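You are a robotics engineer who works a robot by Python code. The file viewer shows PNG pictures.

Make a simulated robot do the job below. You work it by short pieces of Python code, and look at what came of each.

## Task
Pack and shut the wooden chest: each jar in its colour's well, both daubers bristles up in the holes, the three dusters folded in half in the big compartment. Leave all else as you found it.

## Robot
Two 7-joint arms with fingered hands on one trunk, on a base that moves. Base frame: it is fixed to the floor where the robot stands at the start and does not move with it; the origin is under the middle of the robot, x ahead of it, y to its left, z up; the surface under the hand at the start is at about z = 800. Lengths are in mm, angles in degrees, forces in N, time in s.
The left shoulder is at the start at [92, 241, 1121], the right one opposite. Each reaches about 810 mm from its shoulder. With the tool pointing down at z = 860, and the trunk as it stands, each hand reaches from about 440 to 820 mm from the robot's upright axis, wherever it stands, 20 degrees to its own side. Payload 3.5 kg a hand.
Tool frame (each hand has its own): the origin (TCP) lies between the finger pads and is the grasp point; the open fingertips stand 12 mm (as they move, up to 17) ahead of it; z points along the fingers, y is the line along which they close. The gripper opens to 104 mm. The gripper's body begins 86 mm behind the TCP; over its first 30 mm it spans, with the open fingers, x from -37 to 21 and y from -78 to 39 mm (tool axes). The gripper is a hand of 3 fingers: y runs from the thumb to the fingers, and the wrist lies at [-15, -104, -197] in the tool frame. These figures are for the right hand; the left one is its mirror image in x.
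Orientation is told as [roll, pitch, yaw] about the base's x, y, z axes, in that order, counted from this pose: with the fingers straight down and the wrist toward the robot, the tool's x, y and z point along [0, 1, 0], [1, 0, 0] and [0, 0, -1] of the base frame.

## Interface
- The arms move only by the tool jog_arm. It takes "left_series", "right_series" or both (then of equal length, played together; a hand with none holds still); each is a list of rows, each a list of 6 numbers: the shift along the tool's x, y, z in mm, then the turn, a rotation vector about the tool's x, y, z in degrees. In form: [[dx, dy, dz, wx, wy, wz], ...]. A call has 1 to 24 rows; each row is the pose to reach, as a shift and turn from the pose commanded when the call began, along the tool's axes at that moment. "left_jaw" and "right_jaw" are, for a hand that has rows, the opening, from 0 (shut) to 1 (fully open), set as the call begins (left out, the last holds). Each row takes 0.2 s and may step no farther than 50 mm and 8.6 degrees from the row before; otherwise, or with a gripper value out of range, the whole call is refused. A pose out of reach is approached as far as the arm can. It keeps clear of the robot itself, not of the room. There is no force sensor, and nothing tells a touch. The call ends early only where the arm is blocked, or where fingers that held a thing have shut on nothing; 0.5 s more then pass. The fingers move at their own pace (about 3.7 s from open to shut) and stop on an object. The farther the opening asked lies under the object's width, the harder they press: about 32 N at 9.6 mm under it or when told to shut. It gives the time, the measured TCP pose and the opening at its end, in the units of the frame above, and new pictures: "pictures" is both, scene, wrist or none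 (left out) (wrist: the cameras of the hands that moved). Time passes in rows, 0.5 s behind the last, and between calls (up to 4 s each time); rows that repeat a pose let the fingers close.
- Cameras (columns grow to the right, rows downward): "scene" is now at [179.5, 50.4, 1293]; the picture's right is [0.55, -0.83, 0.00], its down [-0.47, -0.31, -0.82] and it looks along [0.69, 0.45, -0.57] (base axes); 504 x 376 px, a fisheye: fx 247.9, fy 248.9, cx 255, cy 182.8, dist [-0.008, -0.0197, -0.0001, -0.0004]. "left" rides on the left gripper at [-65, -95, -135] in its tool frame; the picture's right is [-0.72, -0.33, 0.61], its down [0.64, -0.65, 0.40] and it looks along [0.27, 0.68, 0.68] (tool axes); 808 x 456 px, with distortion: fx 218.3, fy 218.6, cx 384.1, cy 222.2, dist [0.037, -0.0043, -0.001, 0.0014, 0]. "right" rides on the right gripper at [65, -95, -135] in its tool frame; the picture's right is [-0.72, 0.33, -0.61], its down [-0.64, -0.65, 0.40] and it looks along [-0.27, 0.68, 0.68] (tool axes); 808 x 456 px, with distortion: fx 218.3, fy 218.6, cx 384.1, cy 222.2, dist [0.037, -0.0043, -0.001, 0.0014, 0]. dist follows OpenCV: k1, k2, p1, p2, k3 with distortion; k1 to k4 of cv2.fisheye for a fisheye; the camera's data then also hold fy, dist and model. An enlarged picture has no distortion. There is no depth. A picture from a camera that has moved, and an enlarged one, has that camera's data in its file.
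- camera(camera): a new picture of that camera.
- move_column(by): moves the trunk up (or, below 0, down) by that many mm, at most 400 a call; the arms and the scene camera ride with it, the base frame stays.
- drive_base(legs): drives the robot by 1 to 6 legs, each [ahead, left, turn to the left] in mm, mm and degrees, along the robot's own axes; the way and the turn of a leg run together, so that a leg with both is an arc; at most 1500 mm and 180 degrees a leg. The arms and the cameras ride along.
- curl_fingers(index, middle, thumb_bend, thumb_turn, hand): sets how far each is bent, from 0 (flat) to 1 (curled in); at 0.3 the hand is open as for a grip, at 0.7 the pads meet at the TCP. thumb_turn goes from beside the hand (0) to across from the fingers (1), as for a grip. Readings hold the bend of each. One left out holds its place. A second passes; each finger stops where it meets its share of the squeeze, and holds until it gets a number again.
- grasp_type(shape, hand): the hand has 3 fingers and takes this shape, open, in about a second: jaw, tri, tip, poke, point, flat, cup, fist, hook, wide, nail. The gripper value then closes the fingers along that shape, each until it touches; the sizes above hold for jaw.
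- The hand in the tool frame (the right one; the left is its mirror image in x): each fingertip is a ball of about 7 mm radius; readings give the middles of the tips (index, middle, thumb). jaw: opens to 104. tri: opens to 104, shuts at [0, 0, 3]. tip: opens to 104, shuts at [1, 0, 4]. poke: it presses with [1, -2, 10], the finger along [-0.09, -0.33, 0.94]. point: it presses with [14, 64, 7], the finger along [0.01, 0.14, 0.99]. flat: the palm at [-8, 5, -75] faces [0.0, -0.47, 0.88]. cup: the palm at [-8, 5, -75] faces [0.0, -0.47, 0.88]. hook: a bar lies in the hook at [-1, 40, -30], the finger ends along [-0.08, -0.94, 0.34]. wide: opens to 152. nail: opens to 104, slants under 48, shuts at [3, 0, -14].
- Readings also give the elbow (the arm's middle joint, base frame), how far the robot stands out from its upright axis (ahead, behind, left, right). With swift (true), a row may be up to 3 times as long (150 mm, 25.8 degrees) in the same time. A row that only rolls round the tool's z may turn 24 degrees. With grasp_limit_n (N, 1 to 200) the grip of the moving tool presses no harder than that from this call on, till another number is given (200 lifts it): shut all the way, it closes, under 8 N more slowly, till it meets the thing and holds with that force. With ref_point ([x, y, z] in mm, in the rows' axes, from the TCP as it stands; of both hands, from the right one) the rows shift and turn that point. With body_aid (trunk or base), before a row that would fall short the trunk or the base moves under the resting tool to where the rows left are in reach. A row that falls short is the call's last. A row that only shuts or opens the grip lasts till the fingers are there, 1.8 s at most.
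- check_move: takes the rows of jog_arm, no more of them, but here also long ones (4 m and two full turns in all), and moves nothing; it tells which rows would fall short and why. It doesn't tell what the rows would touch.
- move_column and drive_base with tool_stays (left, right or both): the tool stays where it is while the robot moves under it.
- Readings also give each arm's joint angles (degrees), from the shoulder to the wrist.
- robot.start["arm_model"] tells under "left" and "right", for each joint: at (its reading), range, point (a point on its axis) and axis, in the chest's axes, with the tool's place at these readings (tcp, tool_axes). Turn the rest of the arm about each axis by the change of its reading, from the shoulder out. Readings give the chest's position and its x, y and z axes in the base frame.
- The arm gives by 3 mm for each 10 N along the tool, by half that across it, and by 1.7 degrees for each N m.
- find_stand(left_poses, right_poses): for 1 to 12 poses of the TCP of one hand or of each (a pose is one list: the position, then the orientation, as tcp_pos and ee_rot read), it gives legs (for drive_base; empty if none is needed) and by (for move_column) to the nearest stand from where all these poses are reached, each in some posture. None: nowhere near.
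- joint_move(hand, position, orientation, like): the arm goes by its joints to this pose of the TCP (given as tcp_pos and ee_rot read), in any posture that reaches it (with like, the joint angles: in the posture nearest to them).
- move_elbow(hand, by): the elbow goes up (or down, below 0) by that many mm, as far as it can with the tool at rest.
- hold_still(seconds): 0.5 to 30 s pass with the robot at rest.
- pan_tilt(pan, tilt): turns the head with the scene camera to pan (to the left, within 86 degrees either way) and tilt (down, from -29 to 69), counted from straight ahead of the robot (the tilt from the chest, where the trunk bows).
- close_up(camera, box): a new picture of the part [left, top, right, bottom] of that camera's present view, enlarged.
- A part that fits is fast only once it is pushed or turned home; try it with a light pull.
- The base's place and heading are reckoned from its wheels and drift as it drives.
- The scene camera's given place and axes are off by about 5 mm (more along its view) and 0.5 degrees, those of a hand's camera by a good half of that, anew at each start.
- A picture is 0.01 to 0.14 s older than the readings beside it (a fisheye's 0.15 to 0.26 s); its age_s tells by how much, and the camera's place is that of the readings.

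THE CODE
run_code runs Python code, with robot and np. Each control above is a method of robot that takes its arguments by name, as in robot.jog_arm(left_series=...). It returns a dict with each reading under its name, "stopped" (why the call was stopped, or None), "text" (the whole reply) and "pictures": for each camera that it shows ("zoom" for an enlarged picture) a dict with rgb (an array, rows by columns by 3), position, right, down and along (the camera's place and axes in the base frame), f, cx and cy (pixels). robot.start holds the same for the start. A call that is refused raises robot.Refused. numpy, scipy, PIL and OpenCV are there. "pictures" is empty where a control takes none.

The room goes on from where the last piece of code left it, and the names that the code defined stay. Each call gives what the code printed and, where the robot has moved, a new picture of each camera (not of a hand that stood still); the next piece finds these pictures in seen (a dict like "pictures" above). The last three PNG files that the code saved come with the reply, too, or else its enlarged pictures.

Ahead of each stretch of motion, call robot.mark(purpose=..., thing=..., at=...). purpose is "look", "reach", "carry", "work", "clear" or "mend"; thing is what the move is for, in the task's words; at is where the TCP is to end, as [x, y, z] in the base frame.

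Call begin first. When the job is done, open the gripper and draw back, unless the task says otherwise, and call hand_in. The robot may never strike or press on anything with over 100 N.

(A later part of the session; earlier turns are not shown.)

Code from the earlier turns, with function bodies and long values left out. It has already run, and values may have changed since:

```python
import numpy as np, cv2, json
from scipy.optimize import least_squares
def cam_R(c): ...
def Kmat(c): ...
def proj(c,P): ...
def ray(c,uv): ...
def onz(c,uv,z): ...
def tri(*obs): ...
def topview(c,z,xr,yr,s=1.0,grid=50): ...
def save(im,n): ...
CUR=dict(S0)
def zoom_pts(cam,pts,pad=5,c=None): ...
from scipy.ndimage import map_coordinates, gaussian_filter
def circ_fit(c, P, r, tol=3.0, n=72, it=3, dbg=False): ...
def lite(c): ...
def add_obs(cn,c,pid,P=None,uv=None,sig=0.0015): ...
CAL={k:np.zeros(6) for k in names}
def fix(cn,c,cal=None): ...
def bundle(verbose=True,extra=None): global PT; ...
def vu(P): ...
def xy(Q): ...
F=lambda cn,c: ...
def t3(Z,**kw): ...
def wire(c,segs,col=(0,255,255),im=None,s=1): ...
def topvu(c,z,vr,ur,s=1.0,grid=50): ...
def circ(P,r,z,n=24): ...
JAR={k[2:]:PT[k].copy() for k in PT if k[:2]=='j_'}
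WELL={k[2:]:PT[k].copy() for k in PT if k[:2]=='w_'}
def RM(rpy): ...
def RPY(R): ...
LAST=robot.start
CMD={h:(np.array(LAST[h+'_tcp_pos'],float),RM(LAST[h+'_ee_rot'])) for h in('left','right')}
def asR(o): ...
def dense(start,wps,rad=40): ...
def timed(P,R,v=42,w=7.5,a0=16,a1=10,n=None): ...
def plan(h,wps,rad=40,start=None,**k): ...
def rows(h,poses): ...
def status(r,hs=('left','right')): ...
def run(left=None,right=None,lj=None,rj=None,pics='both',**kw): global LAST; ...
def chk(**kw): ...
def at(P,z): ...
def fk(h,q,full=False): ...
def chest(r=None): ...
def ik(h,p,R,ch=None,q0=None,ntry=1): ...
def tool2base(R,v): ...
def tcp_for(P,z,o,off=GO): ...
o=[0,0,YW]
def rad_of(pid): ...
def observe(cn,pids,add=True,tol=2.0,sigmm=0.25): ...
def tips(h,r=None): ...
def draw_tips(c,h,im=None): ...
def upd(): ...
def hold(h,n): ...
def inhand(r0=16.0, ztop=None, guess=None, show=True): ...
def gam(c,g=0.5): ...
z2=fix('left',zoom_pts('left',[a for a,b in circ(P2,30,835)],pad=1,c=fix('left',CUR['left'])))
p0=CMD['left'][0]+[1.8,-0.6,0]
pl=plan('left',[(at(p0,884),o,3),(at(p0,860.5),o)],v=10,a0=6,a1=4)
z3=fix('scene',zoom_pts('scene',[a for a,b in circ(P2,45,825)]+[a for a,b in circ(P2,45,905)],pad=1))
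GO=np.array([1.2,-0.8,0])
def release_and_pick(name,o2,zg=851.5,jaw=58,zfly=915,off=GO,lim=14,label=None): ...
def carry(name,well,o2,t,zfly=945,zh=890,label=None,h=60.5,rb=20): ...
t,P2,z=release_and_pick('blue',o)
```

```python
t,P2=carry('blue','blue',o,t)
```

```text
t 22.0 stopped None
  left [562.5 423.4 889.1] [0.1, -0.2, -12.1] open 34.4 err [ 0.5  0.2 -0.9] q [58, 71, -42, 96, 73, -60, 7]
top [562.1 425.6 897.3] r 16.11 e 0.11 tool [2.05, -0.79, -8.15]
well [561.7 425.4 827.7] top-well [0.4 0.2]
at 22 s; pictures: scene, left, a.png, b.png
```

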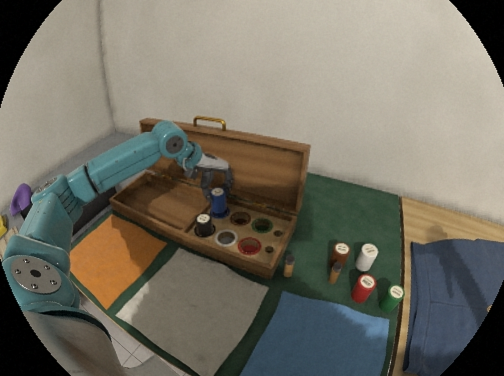

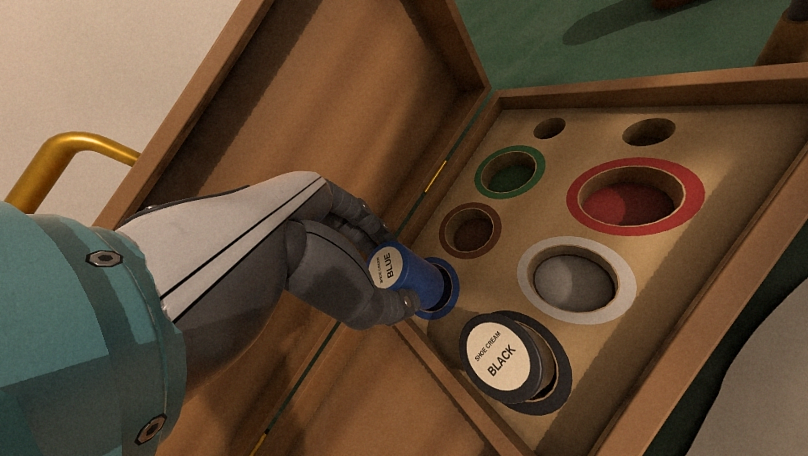

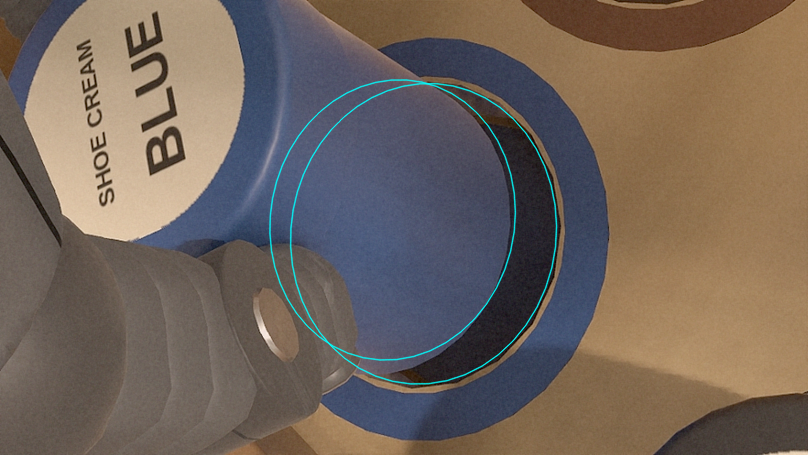

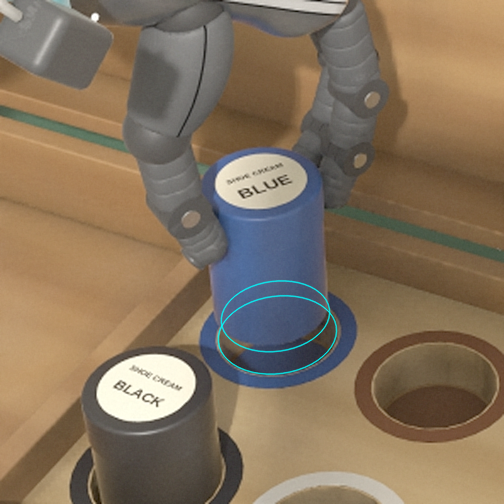

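```python
def foot_fit(cn,P,r,half=80,tol=3.5,lo=None,hi=None):
    c=fix(cn,zoom_pts(cn,[a for a,b in circ(P,r+12,P[2])],pad=1,c=fix(cn,CUR[cn]))); img=c['rgb'].astype(float); P=np.array(P,float)
    d=c['position']-P; a0=np.arctan2(d[1],d[0])
    for k in range(3):
        a=a0+np.radians(np.linspace(-half if lo is None else lo,half if hi is None else hi,50)); rr=r+np.linspace(-tol,tol,57)
        pts=np.stack([P[0]+np.outer(np.cos(a),rr),P[1]+np.outer(np.sin(a),rr),np.full((50,57),P[2])],-1); uv=proj(c,pts.reshape(-1,3))
        v=np.stack([map_coordinates(img[...,j],[uv[:,1],uv[:,0]],order=1,mode='nearest') for j in range(3)],-1).reshape(50,57,3)
        v=gaussian_filter(np.sqrt(v+4),(1,1.5,0)); g=np.linalg.norm(np.gradient(v,axis=1),axis=2); j=g[:,2:-2].argmax(1)+2; e=pts[np.arange(50),j,:2]
        s=least_squares(lambda p:np.hypot(e[:,0]-p[0],e[:,1]-p[1])-r,P[:2],loss='cauchy',f_scale=0.25); P[:2]=s.x; tol=max(1.2,tol*0.6)
    return P,float(np.median(np.abs(s.fun))),c
def foot(P2,well,h=60.5,r=19.8,**k):
    out=[]
    for cn,f in(('left','a.png'),('scene','b.png')):
        P,e,c=foot_fit(cn,P2-[0,0,h],r,**k); print(cn,'foot',P,'e',round(e,2),'well-foot',(WELL[well]-P)[:2]); out.append(P)
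        save(wire(gam(c,0.7),circ(P,r,P[2],48)),f)
    return out
f=foot(P2,'blue')
```

```text
left foot [561.3 426.6 836.8] e 0.18 well-foot [ 0.5 -1.2]
scene foot [563.7 428.1 836.8] e 0.11 well-foot [-2.  -2.7]
at 22 s; pictures: a.png, b.png
```

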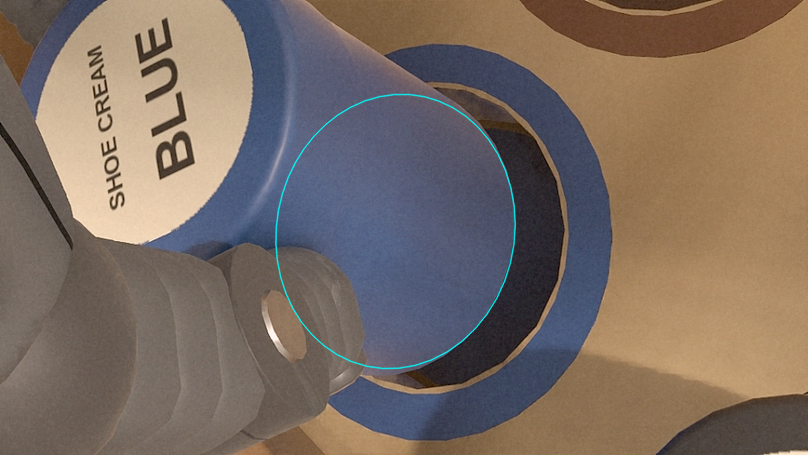

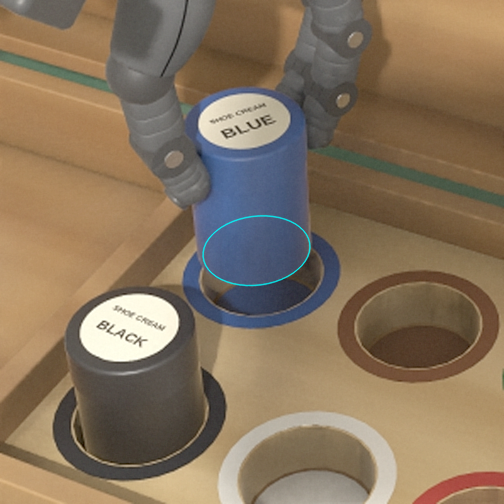

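```python
def lower(name,d,zb=859.5,label=None,zm=884):
    p0,Rr=CMD['left']; p0=p0+[d[0],d[1],0]
    pl=plan('left',[(at(p0,zm),Rr,3),(at(p0,zb),Rr)],v=10,a0=6,a1=4)
    robot.mark(purpose='carry',thing=label or name+' jar',at=pl[-1][0].round().tolist())
    r=run(left=pl,pics='wrist')
    t2,P2,z=inhand(r0=rad_of('j_'+name),guess=t)
    ok=(not r['stopped']) and abs(r['left_tcp_pos'][2]-zb)<1.6 and np.linalg.norm(t2-t)<1.2
    print('seated ok',ok,t2-t)
    return ok
if lower('blue',(0.9,-1.1)):
    t,P2,z=release_and_pick('white',o)
```

```text
t 23.3 stopped None
  left [562.8 422.7 859.5] [0.1, -0.1, -12.0] open 34.4 err [-0.1  0.6  0. ] q [55, 70, -43, 95, 72, -56, 7]
top [562.6 424.8 867.7] r 16.08 e 0.08 tool [2.04, -0.63, -8.15]
seated ok True [-0.   0.2  0. ]
t 28.1 stopped None
  left [620.1   8.5 851.3] [0.1, -0.2, -12.0] open 58.1 err [ 0.2  0.5 -0.2] q [75, 11, -65, 82, 32, -79, 48]
t 29.8 stopped None
  left [620.1   8.1 851.2] [0.1, -0.1, -12.0] open 35.9 err [ 0.2  0.1 -0.3] q [75, 11, -65, 82, 32, -79, 48]
[[-5.8, 24.3, 4.3], [11.2, 23.3, 2.7], [-0.1, -27.2, 2.8]]
top [620.3   9.8 859.4] r 16.02 e 0.14 tool [1.69, -0.14, -8.16]
at 30 s; pictures: scene, left, 089_zoom.png, 092_zoom.png
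```

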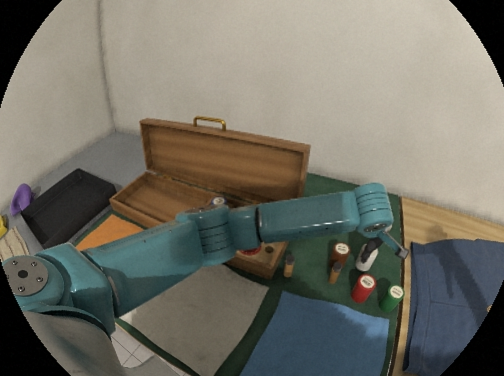

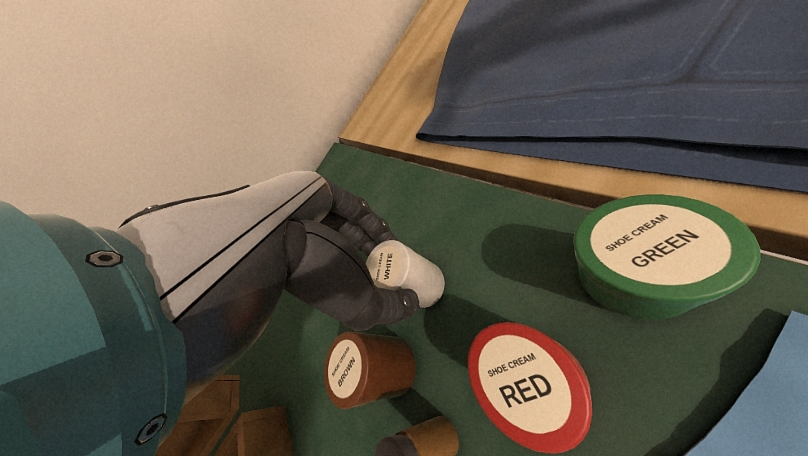

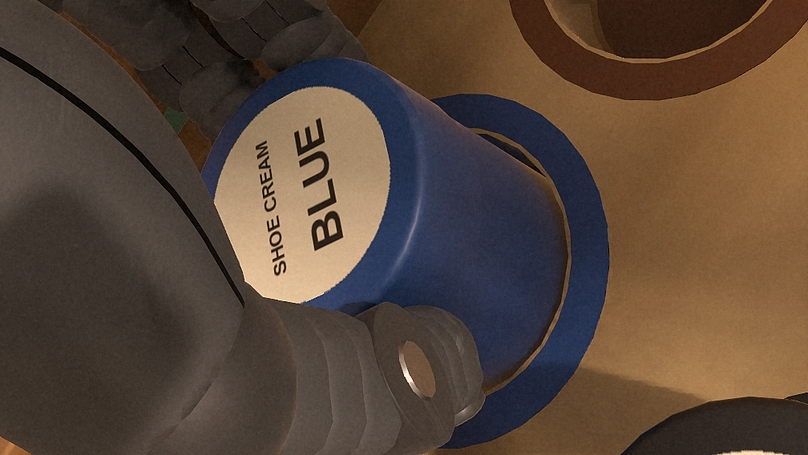

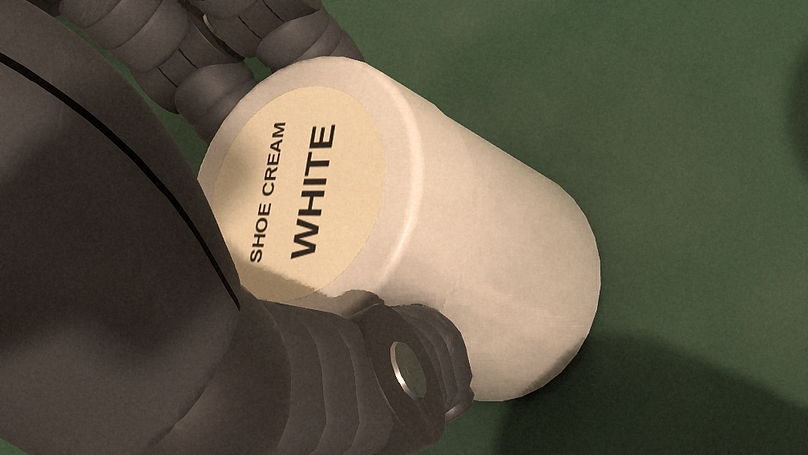

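```python
LEAN=np.array([0.8,-1.1,0])
def carry(name,well,o2,t,zfly=945,zh=890,label=None,h=60.5,rb=20,lean=LEAN):
    p0,Rr=CMD['left']; off=np.array([t[0],t[1],0])+lean; Wp=WELL[well]
    pl=plan('left',[(at(p0,zfly),Rr,30),(tcp_for(Wp,zfly,o2,off),o2,25),(tcp_for(Wp,zh,o2,off),o2)],v=46,a1=8)
    robot.mark(purpose='carry',thing=label or name+' jar',at=pl[-1][0].round().tolist())
    r=run(left=pl)
    t,P2,z=inhand(r0=rad_of('j_'+name),guess=t)
    z2=fix('left',zoom_pts('left',[a for a,b in circ(P2,rb+12,835)],pad=1,c=fix('left',CUR['left'])))
    rw=22 if rb>15 else 11.2
    save(wire(gam(z2,0.7),circ(Wp,rb,P2[2]-h+1,48)+circ(Wp,rw,Wp[2],48)),'a.png')
    z3=fix('scene',zoom_pts('scene',[a for a,b in circ(P2,rb+22,825)]+[a for a,b in circ(P2,rb+22,905)],pad=1))
    save(wire(gam(z3,0.7),circ(Wp,rb,P2[2]-h+1,48)+circ(Wp,rw,Wp[2],48)),'b.png')
    print('well',Wp,'top-well',(P2-Wp)[:2])
    return t,P2
t,P2=carry('white','white',o,t)
```

```text
t 33.2 stopped None
  left [493.7 345.3 889.4] [0.1, -0.1, -12.0] open 35.0 err [-0.2  0.5 -0.6] q [49, 78, -39, 121, 64, -61, 30]
top [493.4 347.4 897.6] r 15.76 e 0.15 tool [1.98, -0.69, -8.17]
well [493.2 347.5 827.9] top-well [ 0.3 -0.1]
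at 33 s; pictures: scene, left, a.png, b.png
```

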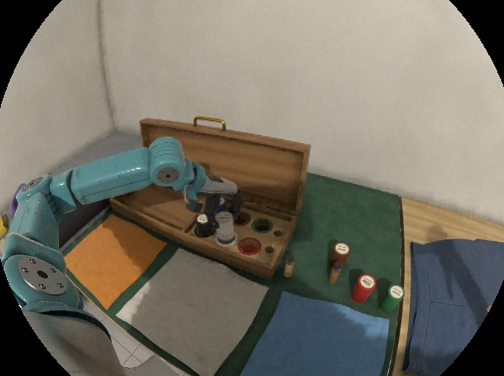

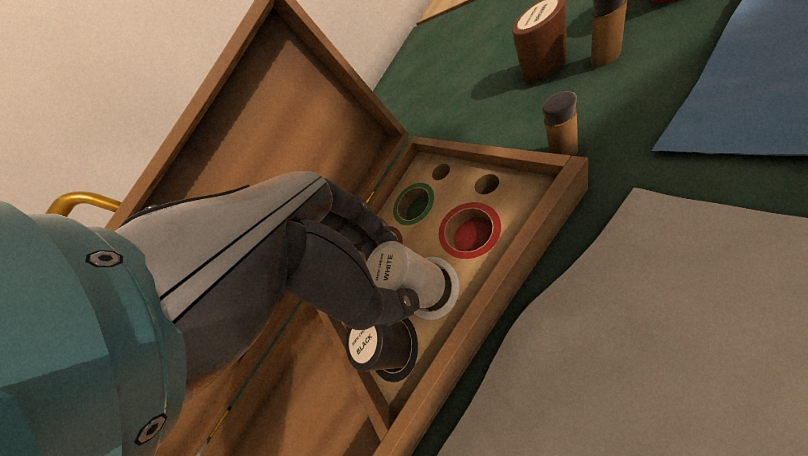

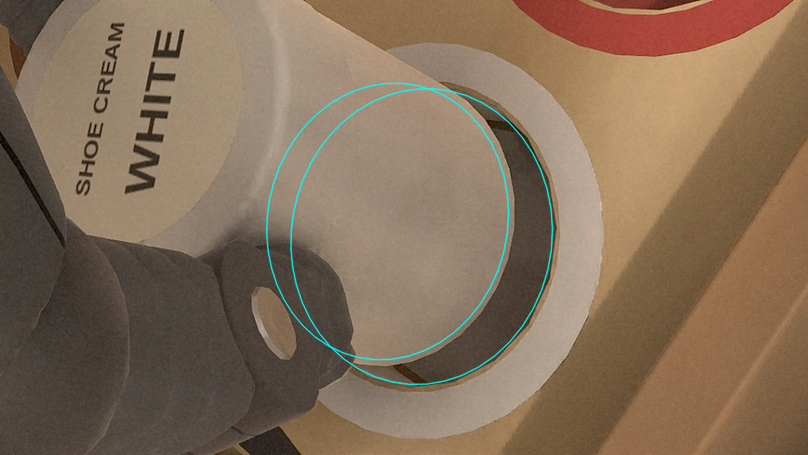

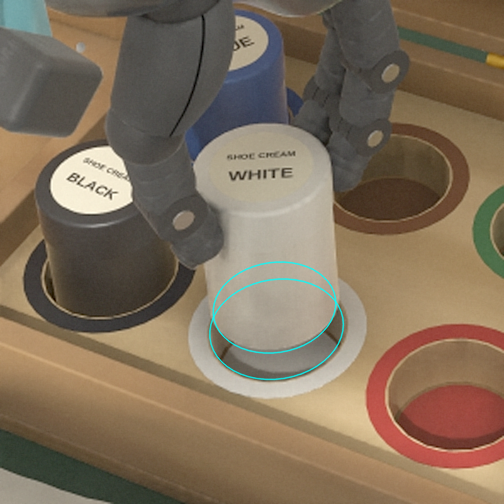

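```python
ob=[0,0,-32]
if lower('white',(0.5,-0.3)):
    t,P2,z=release_and_pick('brown',ob,off=np.array([1.8,-0.7,0]))
```

```text
t 34.4 stopped None
  left [494.3 344.5 859.8] [0.1, -0.2, -12.1] open 35.0 err [-0.1  0.   0.3] q [46, 77, -41, 120, 59, -57, 31]
top [494.1 346.7 868. ] r 15.86 e 0.12 tool [2.17, -0.6, -8.16]
seated ok True [0.2 0.1 0. ]
t 38.6 stopped None
  left [589.7  73.4 851.3] [0.0, 0.2, -31.9] open 57.8 err [ 0.5 -0.1 -0.2] q [69, 26, -58, 95, 46, -73, 24]
t 40.2 stopped None
  left [589.6  73.5 851.4] [0.0, 0.2, -31.9] open 35.9 err [ 0.4 -0.  -0.1] q [69, 26, -58, 95, 46, -73, 24]
[[-6.3, 24.3, 4.2], [10.8, 24.3, 4.4], [-0.4, -26.2, 2.3]]
top [590.9  75.7 859.4] r 16.06 e 0.07 tool [2.59, -0.12, -8.03]
at 40 s; pictures: scene, left, 100_zoom.png, 103_zoom.png
```

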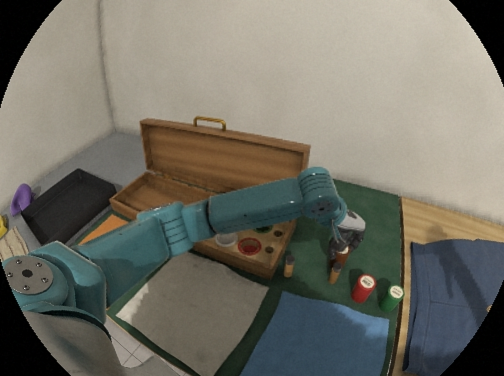

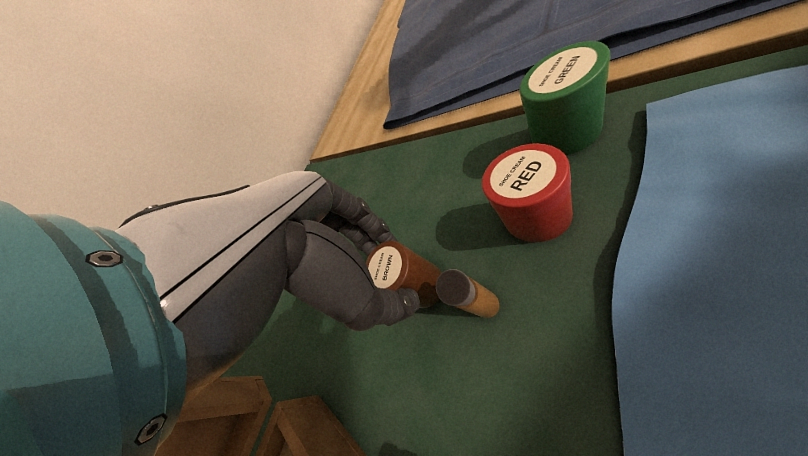

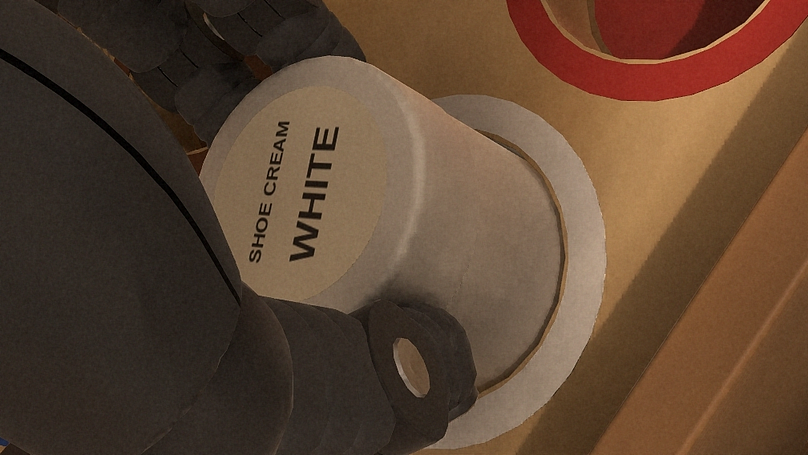

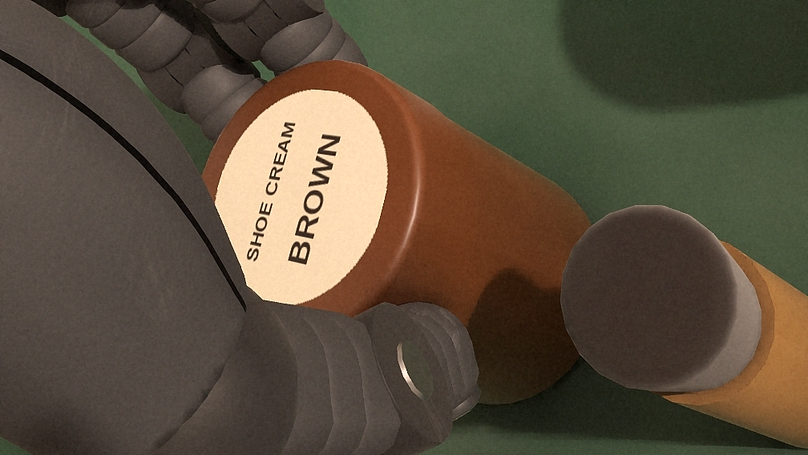

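```python
observe('left',['j_red','j_green','j_d2'])
ob2=[0,0,-20]
t,P2=carry('brown','brown',ob2,t)
```

```text
left j_red [526.4  -9.7 859.7] d [0.7 0. ] r 16.08 e 0.0
left j_green [529.7 -83.6 859.6] d [ 0.8 -0. ] r 16.08 e 0.01
left j_d2 [535.8  66.8 861.3] d [ 0.9 -0.2] r 10.16 e 0.07
t 43.1 stopped None
  left [572.1 357.5 890.1] [0.1, 0.0, -19.9] open 35.3 err [-0.2  0.8  0.1] q [60, 63, -41, 98, 70, -66, 6]
top [572.4 359.8 898.1] r 16.09 e 0.07 tool [2.33, -0.47, -8.03]
well [572.3 360.3 827.6] top-well [ 0.2 -0.5]
at 43 s; pictures: scene, left, a.png, b.png
```

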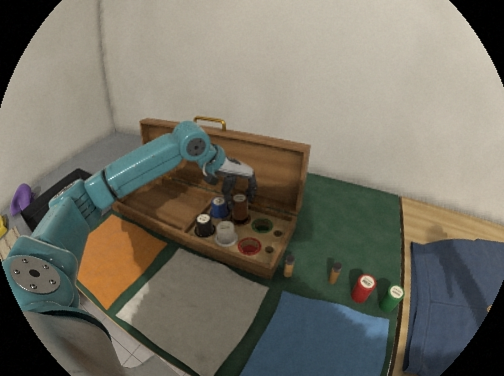

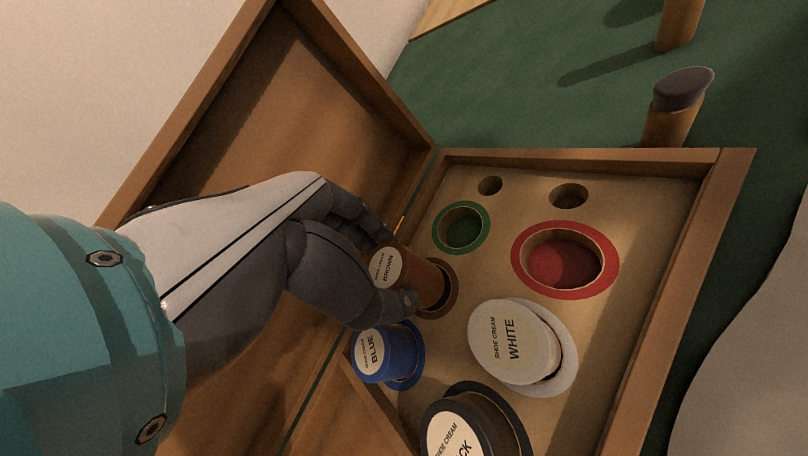

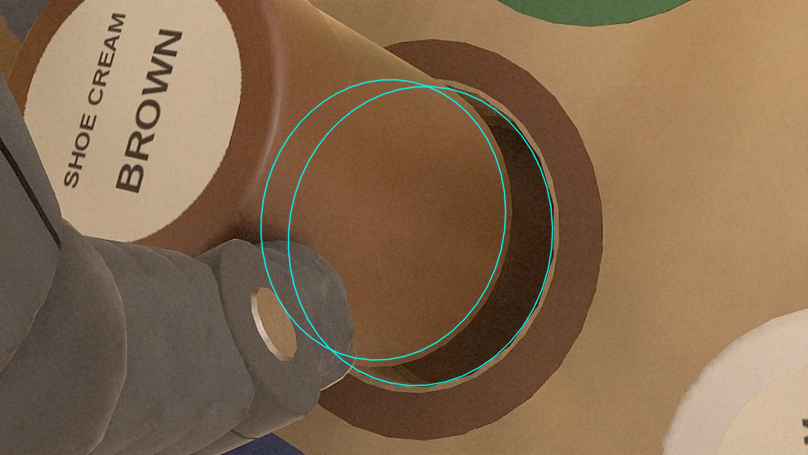

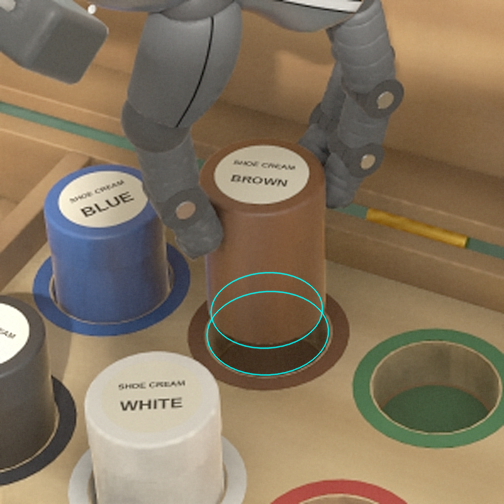

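```python
observe('left',['w_green','w_red','w_hb','w_hf'])
GO=np.array([1.8,-0.7,0])
if lower('brown',(0.2,0.0)):
    t,P2,z=release_and_pick('green',o,off=GO)
    if abs(t[0]-2)<2 and abs(t[1])<2.5 and 30<LAST['left_opening']<42:
        t,P2=carry('green','green',o,t)
```

```text
left w_green [583.1 295.1 827.7] d [ 0.3 -0.1] r 29.41 e 0.0
left w_red [504.1 282.3 827.7] d [ 0.4 -0.1] r 29.38 e 0.04
left w_hb [581.  245.1 827.3] d [ 0.3 -0.1] r 11.42 e 0.01
left w_hf [521.8 235.6 827.4] d [ 0.3 -0.1] r 11.42 e 0.01
t 44.5 stopped None
  left [572.5 357.  859.6] [0.1, 0.1, -19.9] open 35.3 err [0.  0.3 0.1] q [56, 62, -42, 98, 68, -62, 6]
top [572.8 359.4 867.6] r 16.09 e 0.08 tool [2.39, -0.52, -8.03]
seated ok True [ 0.1 -0.   0. ]
t 49.5 stopped None
  left [529.5 -85.7 850.7] [-0.1, 0.0, -12.3] open 57.0 err [ 0.3 -0.2 -0.8] q [72, 0, -70, 90, 25, -91, 62]
t 51.1 stopped None
  left [529.5 -85.6 851. ] [-0.1, 0.0, -12.3] open 35.5 err [ 0.3 -0.1 -0.5] q [72, 0, -70, 90, 25, -91, 62]
[[-5.0, 24.1, 4.1], [10.2, 23.5, 4.8], [0.2, -27.5, 2.9]]
top [529.7 -83.2 859.6] r 16.03 e 0.07 tool [2.39, -0.35, -8.61]
t 54.8 stopped None
  left [583.5 291.7 889.6] [0.1, 0.2, -11.8] open 34.8 err [-0.  -0.1 -0.4] q [67, 56, -51, 104, 57, -71, 28]
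top [583.2 293.9 898.2] r 16.02 e 0.08 tool [2.1, -0.82, -8.61]
well [582.8 295.2 827.7] top-well [ 0.4 -1.3]
at 55 s; pictures: scene, left, a.png, b.png
```

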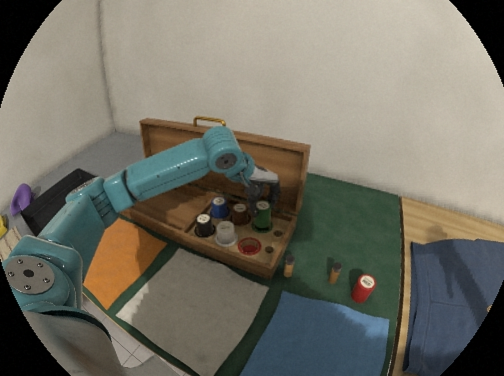

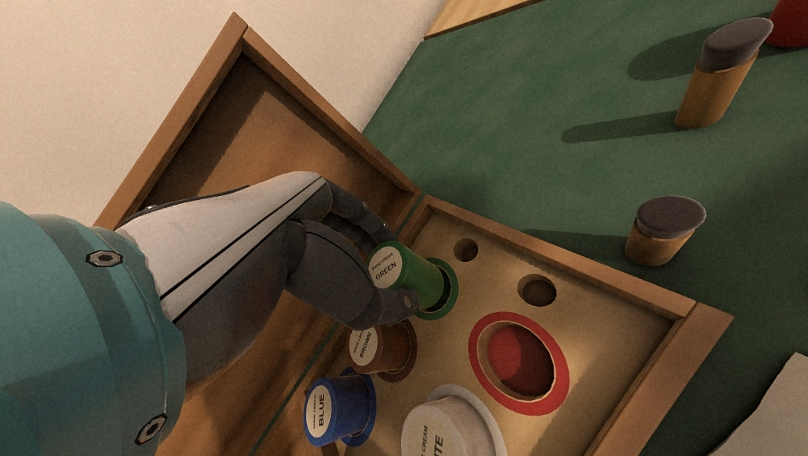

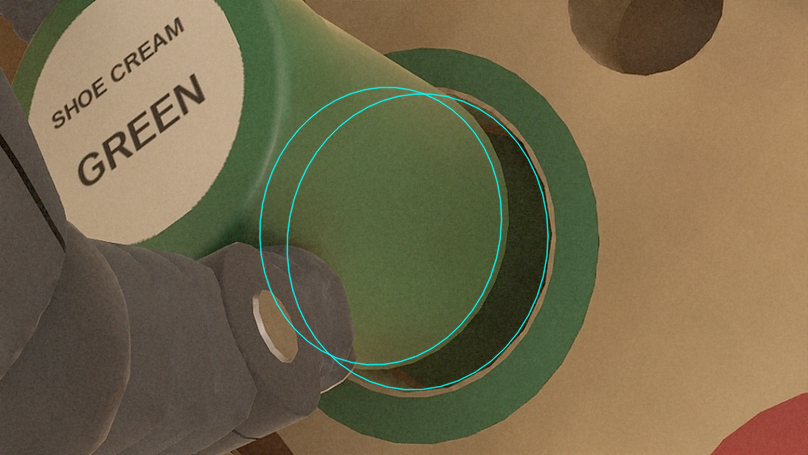

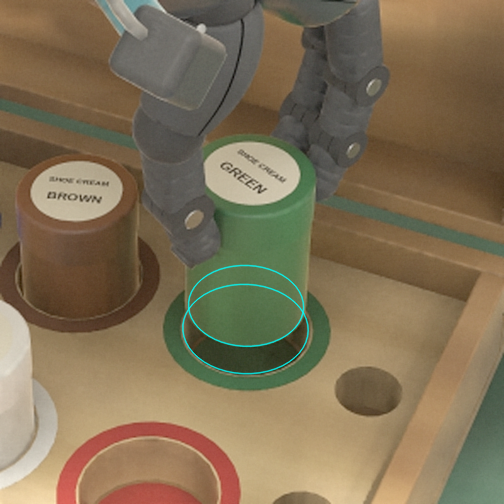

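```python
observe('left',['w_red','w_hb','w_hf','j_d1','j_d2'])
if lower('green',(0.4,0.5)):
    t,P2,z=release_and_pick('red',o,off=GO)
    if abs(t[0]-2)<2 and abs(t[1])<2.5 and 30<LAST['left_opening']<42:
        t,P2=carry('red','red',o,t)
```

```text
left w_red [503.9 282.3 827.7] d [ 0.1 -0.1] r 29.38 e 0.01
left w_hb [580.8 245.2 827.3] d [ 0.1 -0.1] r 11.41 e 0.01
left w_hf [521.6 235.6 827.4] d [ 0.2 -0.1] r 11.42 e 0.06
left j_d1 [499.8 169.  860.7] d [ 0.1 -0.1] r 10.16 e 0.08
left j_d2 [535.5  67.3 861.3] d [0.5 0.3] r 10.34 e 0.23
t 56.2 stopped None
  left [583.8 292.7 859.2] [0.2, 0.2, -11.8] open 34.8 err [-0.1  0.4 -0.3] q [64, 56, -52, 103, 54, -67, 28]
top [583.5 294.8 867.8] r 16.04 e 0.09 tool [1.98, -0.78, -8.61]
seated ok True [-0.1  0.  -0. ]
t 60.6 stopped None
  left [526.1 -11.6 850.8] [0.1, 0.2, -11.8] open 57.4 err [ 0.1  0.  -0.7] q [72, 14, -70, 103, 30, -91, 63]
t 62.2 stopped None
  left [525.9 -11.6 850.8] [0.1, 0.2, -11.8] open 35.5 err [-0.1  0.  -0.7] q [72, 14, -70, 103, 30, -91, 63]
[[-5.5, 23.5, 4.3], [11.1, 23.6, 3.9], [-0.7, -27.4, 2.9]]
top [525.7  -9.1 859.7] r 16.12 e 0.07 tool [2.41, -0.77, -8.85]
t 65.3 stopped None
  left [505.  279.5 889.4] [0.1, 0.0, -11.9] open 34.2 err [ 0.1  0.6 -0.6] q [57, 66, -45, 124, 55, -73, 39]
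top [504.4 281.8 898.3] r 15.99 e 0.08 tool [2.13, -1.09, -8.85]
well [503.8 282.4 827.7] top-well [ 0.6 -0.6]
at 65 s; pictures: scene, left, a.png, b.png
```

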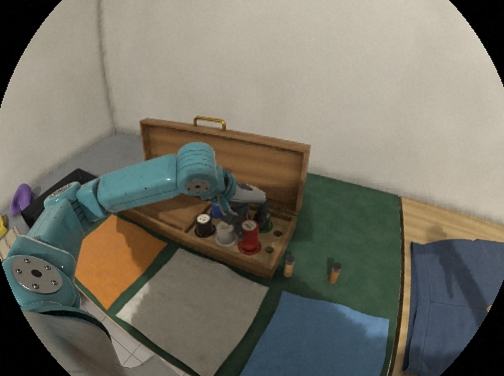

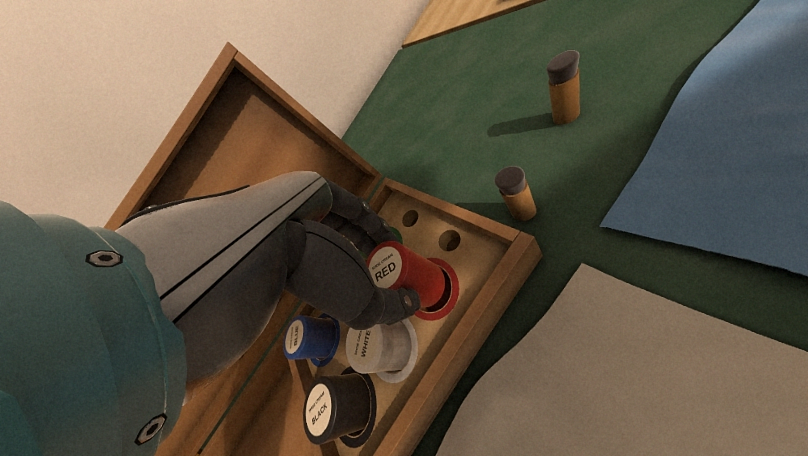

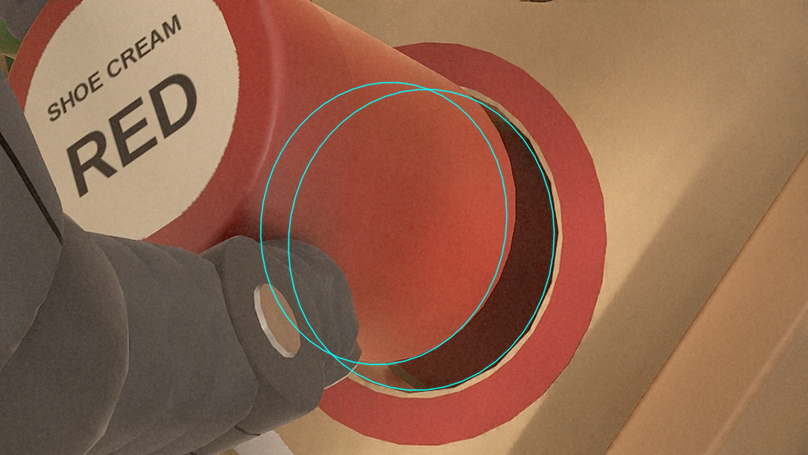

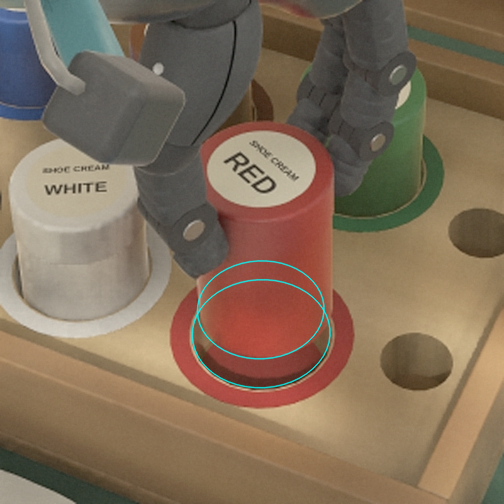

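```python
observe('left',['w_hb','w_hf','j_d1','j_d2'])
bundle(False); upd(); print(CAL['left'][:3],WELL['hb'],WELL['hf'],JAR['d1'],JAR['d2'])
od=[0,0,9]; GD=np.array([2.4,0,0])
if lower('red',(-0.2,0.7)):
    p0,Rr=CMD['left']; P=JAR['d1']
    pl=hold('left',2)+plan('left',[(at(p0,905),Rr,25),(tcp_for(P,905,od,GD),od,28),(tcp_for(P,843.5,od,GD),od)],v=40,a1=8)
    robot.mark(purpose='reach',thing='dauber',at=pl[-1][0].round().tolist())
    r=run(left=pl,lj=54)
    z=fix('left',zoom_pts('left',[a for a,b in circ(P,40,800)]+[a for a,b in circ(P,40,865)],pad=1,c=fix('left',CUR['left'])))
    save(draw_tips(z,'left',wire(gam(z,.7),circ(P,9.5,799.5)+circ(P,9.5,848)+circ(P,10,861))),'a.png')
```

```text
left w_hb [580.8 245.2 827.3] d [ 0.1 -0.1] r 11.42 e 0.01
left w_hf [521.5 235.5 827.4] d [ 0.1 -0.1] r 11.43 e 0.01
left j_d1 [499.8 168.9 860.7] d [ 0.2 -0.2] r 10.27 e 0.14
left j_d2 [535.4  66.9 861.3] d [ 0.5 -0.1] r 10.18 e 0.23
[-0.2 -2.1  3.2] [580.9 243.4 827. ] [521.6 233.8 827.1] [499.9 167.3 860.6] [535.5  65.2 860.8]
t 66.8 stopped None
  left [505.2 280.1 859.2] [0.1, 0.1, -11.8] open 34.2 err [ 0.5  0.5 -0.3] q [53, 65, -46, 123, 51, -69, 40]
top [504.5 280.5 868.1] r 15.93 e 0.08 tool [0.28, -0.83, -8.86]
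seated ok False [-1.9  0.3 -0. ]
at 67 s; pictures: scene, left, 144_zoom.png, 145_zoom.png, 147_zoom.png
```

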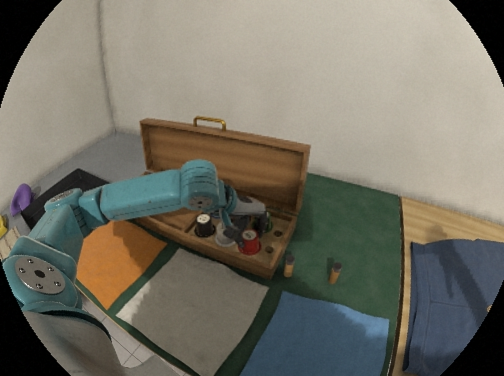

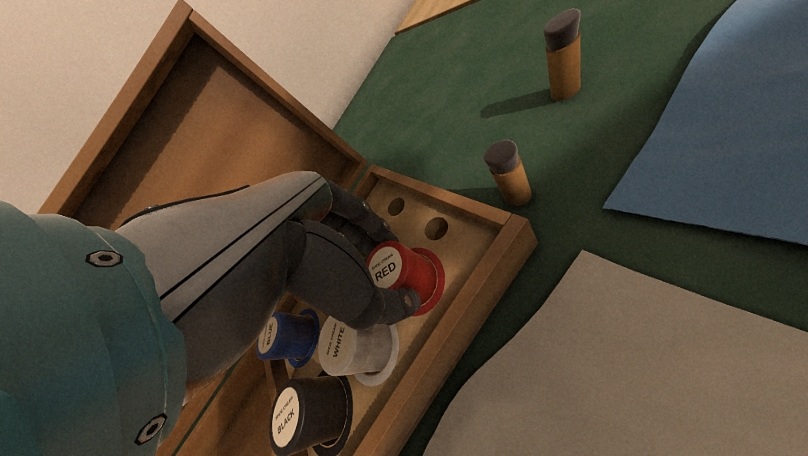

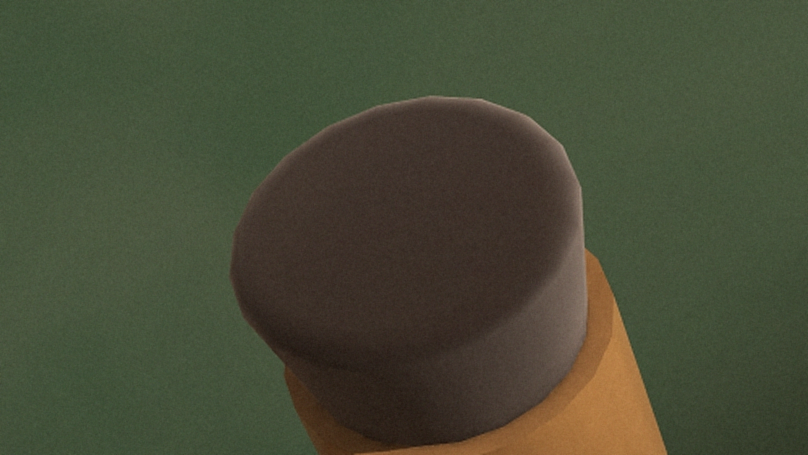

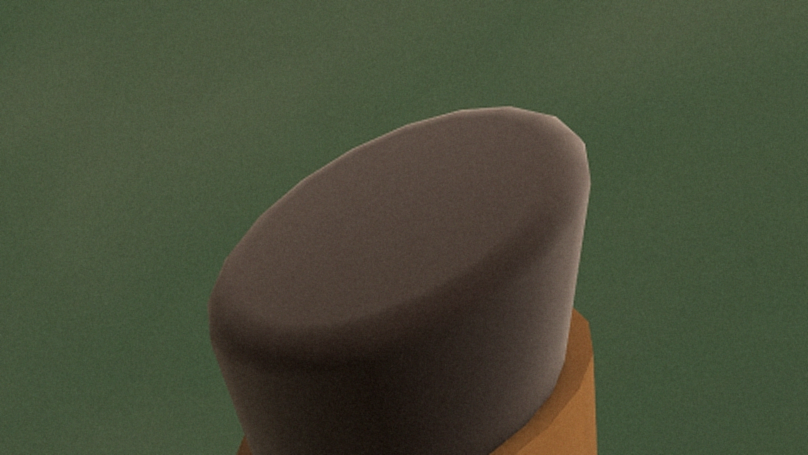

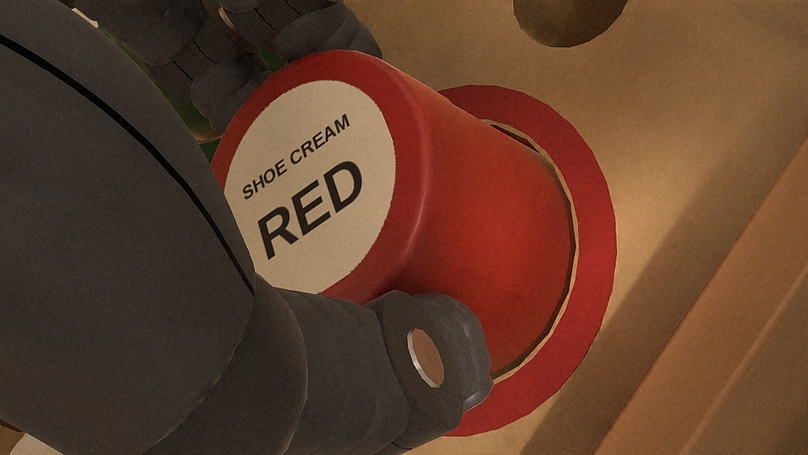

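```python
t2,P2,zf=inhand(guess=[0.3,-0.8,-8.86])
zraw=zoom_pts('left',[a for a,b in circ(P2,28,P2[2])],c=fix('left',CUR['left'])); uvh=proj(fix('left',zraw),P2)[0]; zraw=lite(zraw)
pH=np.array(LAST['left_tcp_pos']); RH=RM(LAST['left_ee_rot'])
def extra(C,X):
    c=fix('left',zraw,C); Q=onz(c,uvh,pH[2]+X['j_red'][2]-850.8)[0]; tt=RH.T@(Q-pH)
    return np.array([(tt[0]-2.5)/0.3,(tt[1]+0.9)/0.4])
bundle(False,extra); upd(); print(CAL['left'][:3],WELL['hb'],WELL['hf'],JAR['d1'],JAR['d2'],JAR['red'])
p0,Rr=CMD['left']; P=JAR['d1']
pl=hold('left',2)+plan('left',[(at(p0,905),Rr,25),(tcp_for(P,905,od,GD),od,28),(tcp_for(P,843.5,od,GD),od)],v=40,a1=8)
robot.mark(purpose='reach',thing='dauber',at=pl[-1][0].round().tolist())
r=run(left=pl,lj=54)
z=fix('left',zoom_pts('left',[a for a,b in circ(P,40,800)]+[a for a,b in circ(P,40,865)],pad=1,c=fix('left',CUR['left'])))
save(draw_tips(z,'left',wire(gam(z,.7),circ(P,9.5,799.5)+circ(P,9.5,848)+circ(P,10,861))),'a.png')
```

```text
top [504.5 280.5 868.1] r 15.93 e 0.09 tool [0.3, -0.83, -8.86]
[-0.8 -0.9  3.3] [581.  244.8 827. ] [521.7 235.2 827.1] [499.9 168.6 860.5] [535.6  66.5 860.8] [526.2 -10.2 859.1]
t 70.4 stopped None
  left [500.7 166.2 843.1] [-0.1, 0.0, 9.0] open 53.2 err [ 0.4 -0.1 -0.4] q [60, 40, -59, 124, 28, -99, 72]
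at 70 s; pictures: scene, left, a.png
```

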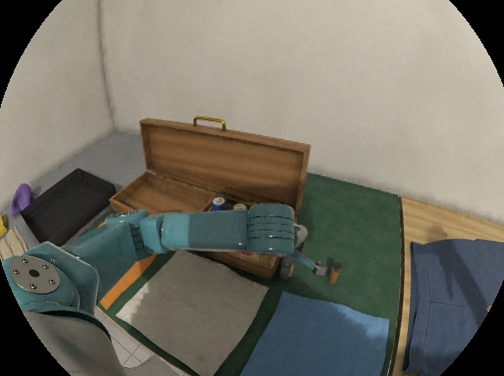

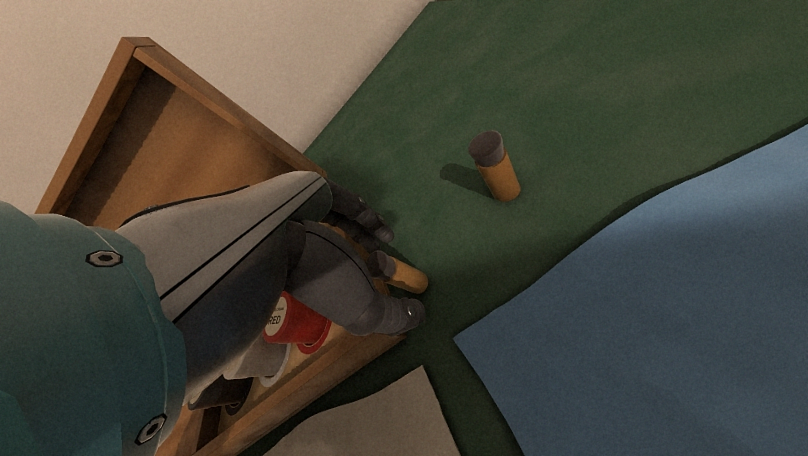

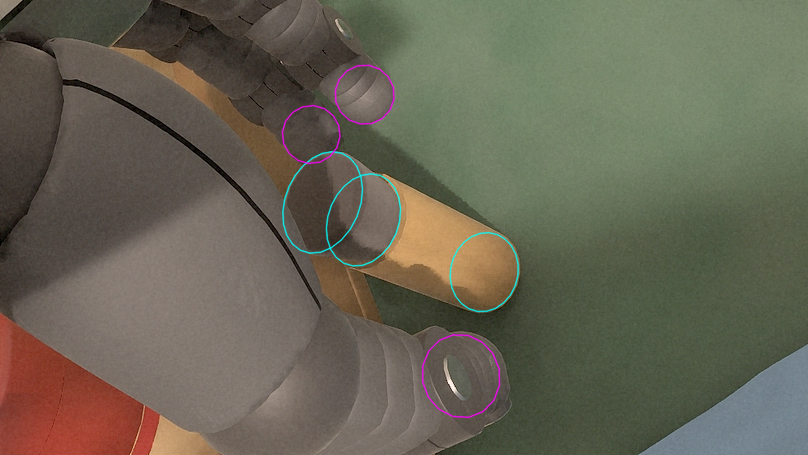

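```python
r=run(left=hold('left',1),lj=0,grasp_limit_n=9,pics='wrist')
print(r['left_fingertips'])
z=fix('left',zoom_pts('left',[a for a,b in circ(P,30,800)]+[a for a,b in circ(P,30,865)],pad=1,c=fix('left',CUR['left'])))
save(draw_tips(z,'left',wire(gam(z,.7),circ(P,9.5,799.5)+circ(P,9.5,848)+circ(P,10,861))),'a.png')
```

```text
t 72.6 stopped None
  left [500.5 166.1 843.2] [-0.1, 0.0, 9.0] open 10.1 err [ 0.2 -0.2 -0.3] q [60, 40, -59, 124, 28, -99, 72]
[[-5.7, 9.1, 4.6], [11.1, 11.2, 4.0], [-0.5, -17.4, 3.2]]
at 73 s; pictures: scene, left, a.png
```

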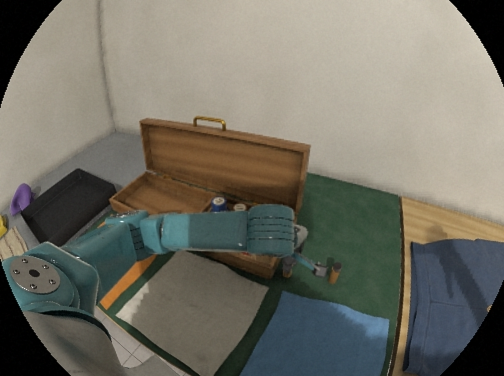

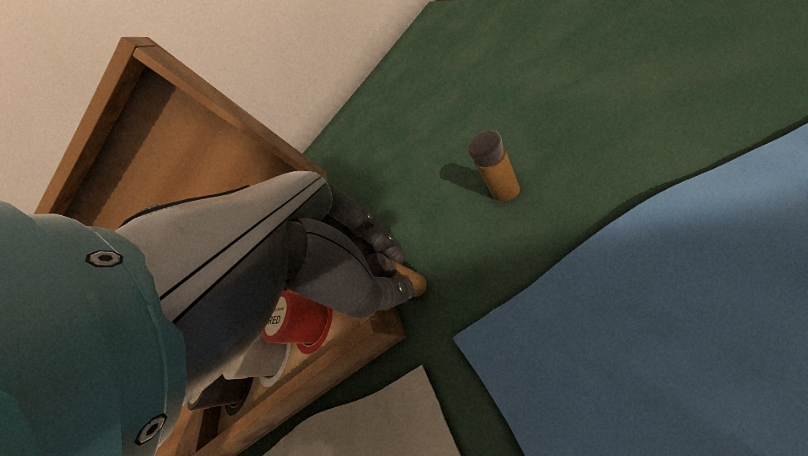

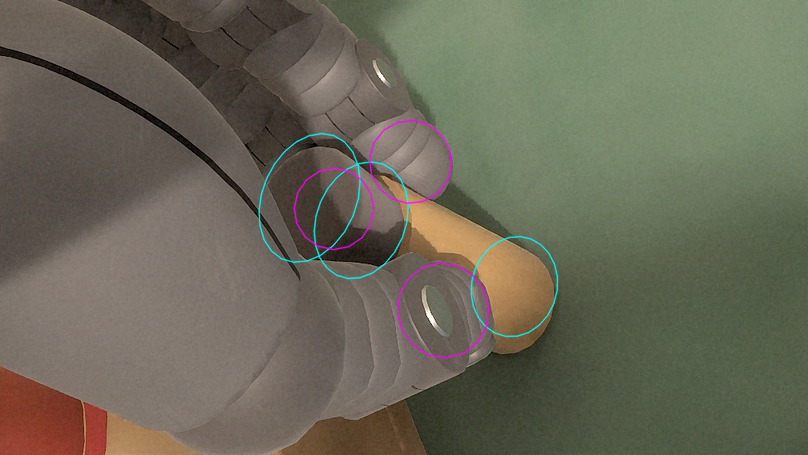

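```python
Pf,e,c=foot_fit('left',at(P,799.5)+[-2,2,0],9.5,half=85)
tf=RM(LAST['left_ee_rot']).T@(Pf-LAST['left_tcp_pos']); print(Pf,e,tf)
def carry_d(well,tf,o2=od,zfly=925,zh=880):
    p0,Rr=CMD['left']; off=np.array([tf[0],tf[1],0]); Wp=WELL[well]
    pl=plan('left',[(at(p0,zfly),Rr,22),(tcp_for(Wp,zfly,o2,off),o2,22),(tcp_for(Wp,zh,o2,off),o2)],v=35,a0=12,a1=8)
    robot.mark(purpose='carry',thing='dauber',at=pl[-1][0].round().tolist())
    r=run(left=pl); print(r['left_fingertips'])
    Pf=np.array(r['left_tcp_pos'])+RM(r['left_ee_rot'])@tf
    z2=fix('left',zoom_pts('left',[a for a,b in circ(Pf,22,825)]+[a for a,b in circ(Pf,22,890)],pad=1,c=fix('left',CUR['left'])))
    save(wire(gam(z2,0.7),circ(Wp,9.5,Pf[2],48)+circ(Wp,9.5,Pf[2]+48.5,48)+circ(Wp,11.3,Wp[2],48)),'a.png')
    z3=fix('scene',zoom_pts('scene',[a for a,b in circ(Pf,25,825)]+[a for a,b in circ(Pf,25,905)],pad=1))
    save(wire(gam(z3,0.7),circ(Wp,9.5,Pf[2],48)+circ(Wp,9.5,Pf[2]+48.5,48)+circ(Wp,11.3,Wp[2],48)),'b.png')
    return Pf
if e<0.3: Pf=carry_d('hb',tf)
```

```text
[497.5 170.3 799.5] 0.09428570816681958 [ 4.7 -2.3 43.7]
t 75.1 stopped None
  left [584.2 240.9 879.5] [-0.1, 0.0, 9.0] open 8.9 err [ 0.2  0.4 -0.5] q [66, 44, -51, 108, 37, -88, 56]
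[[-7.5, 9.2, 5.4], [10.2, 12.3, 4.1], [-0.1, -16.0, 2.7]]
at 75 s; pictures: scene, left, a.png, b.png
```

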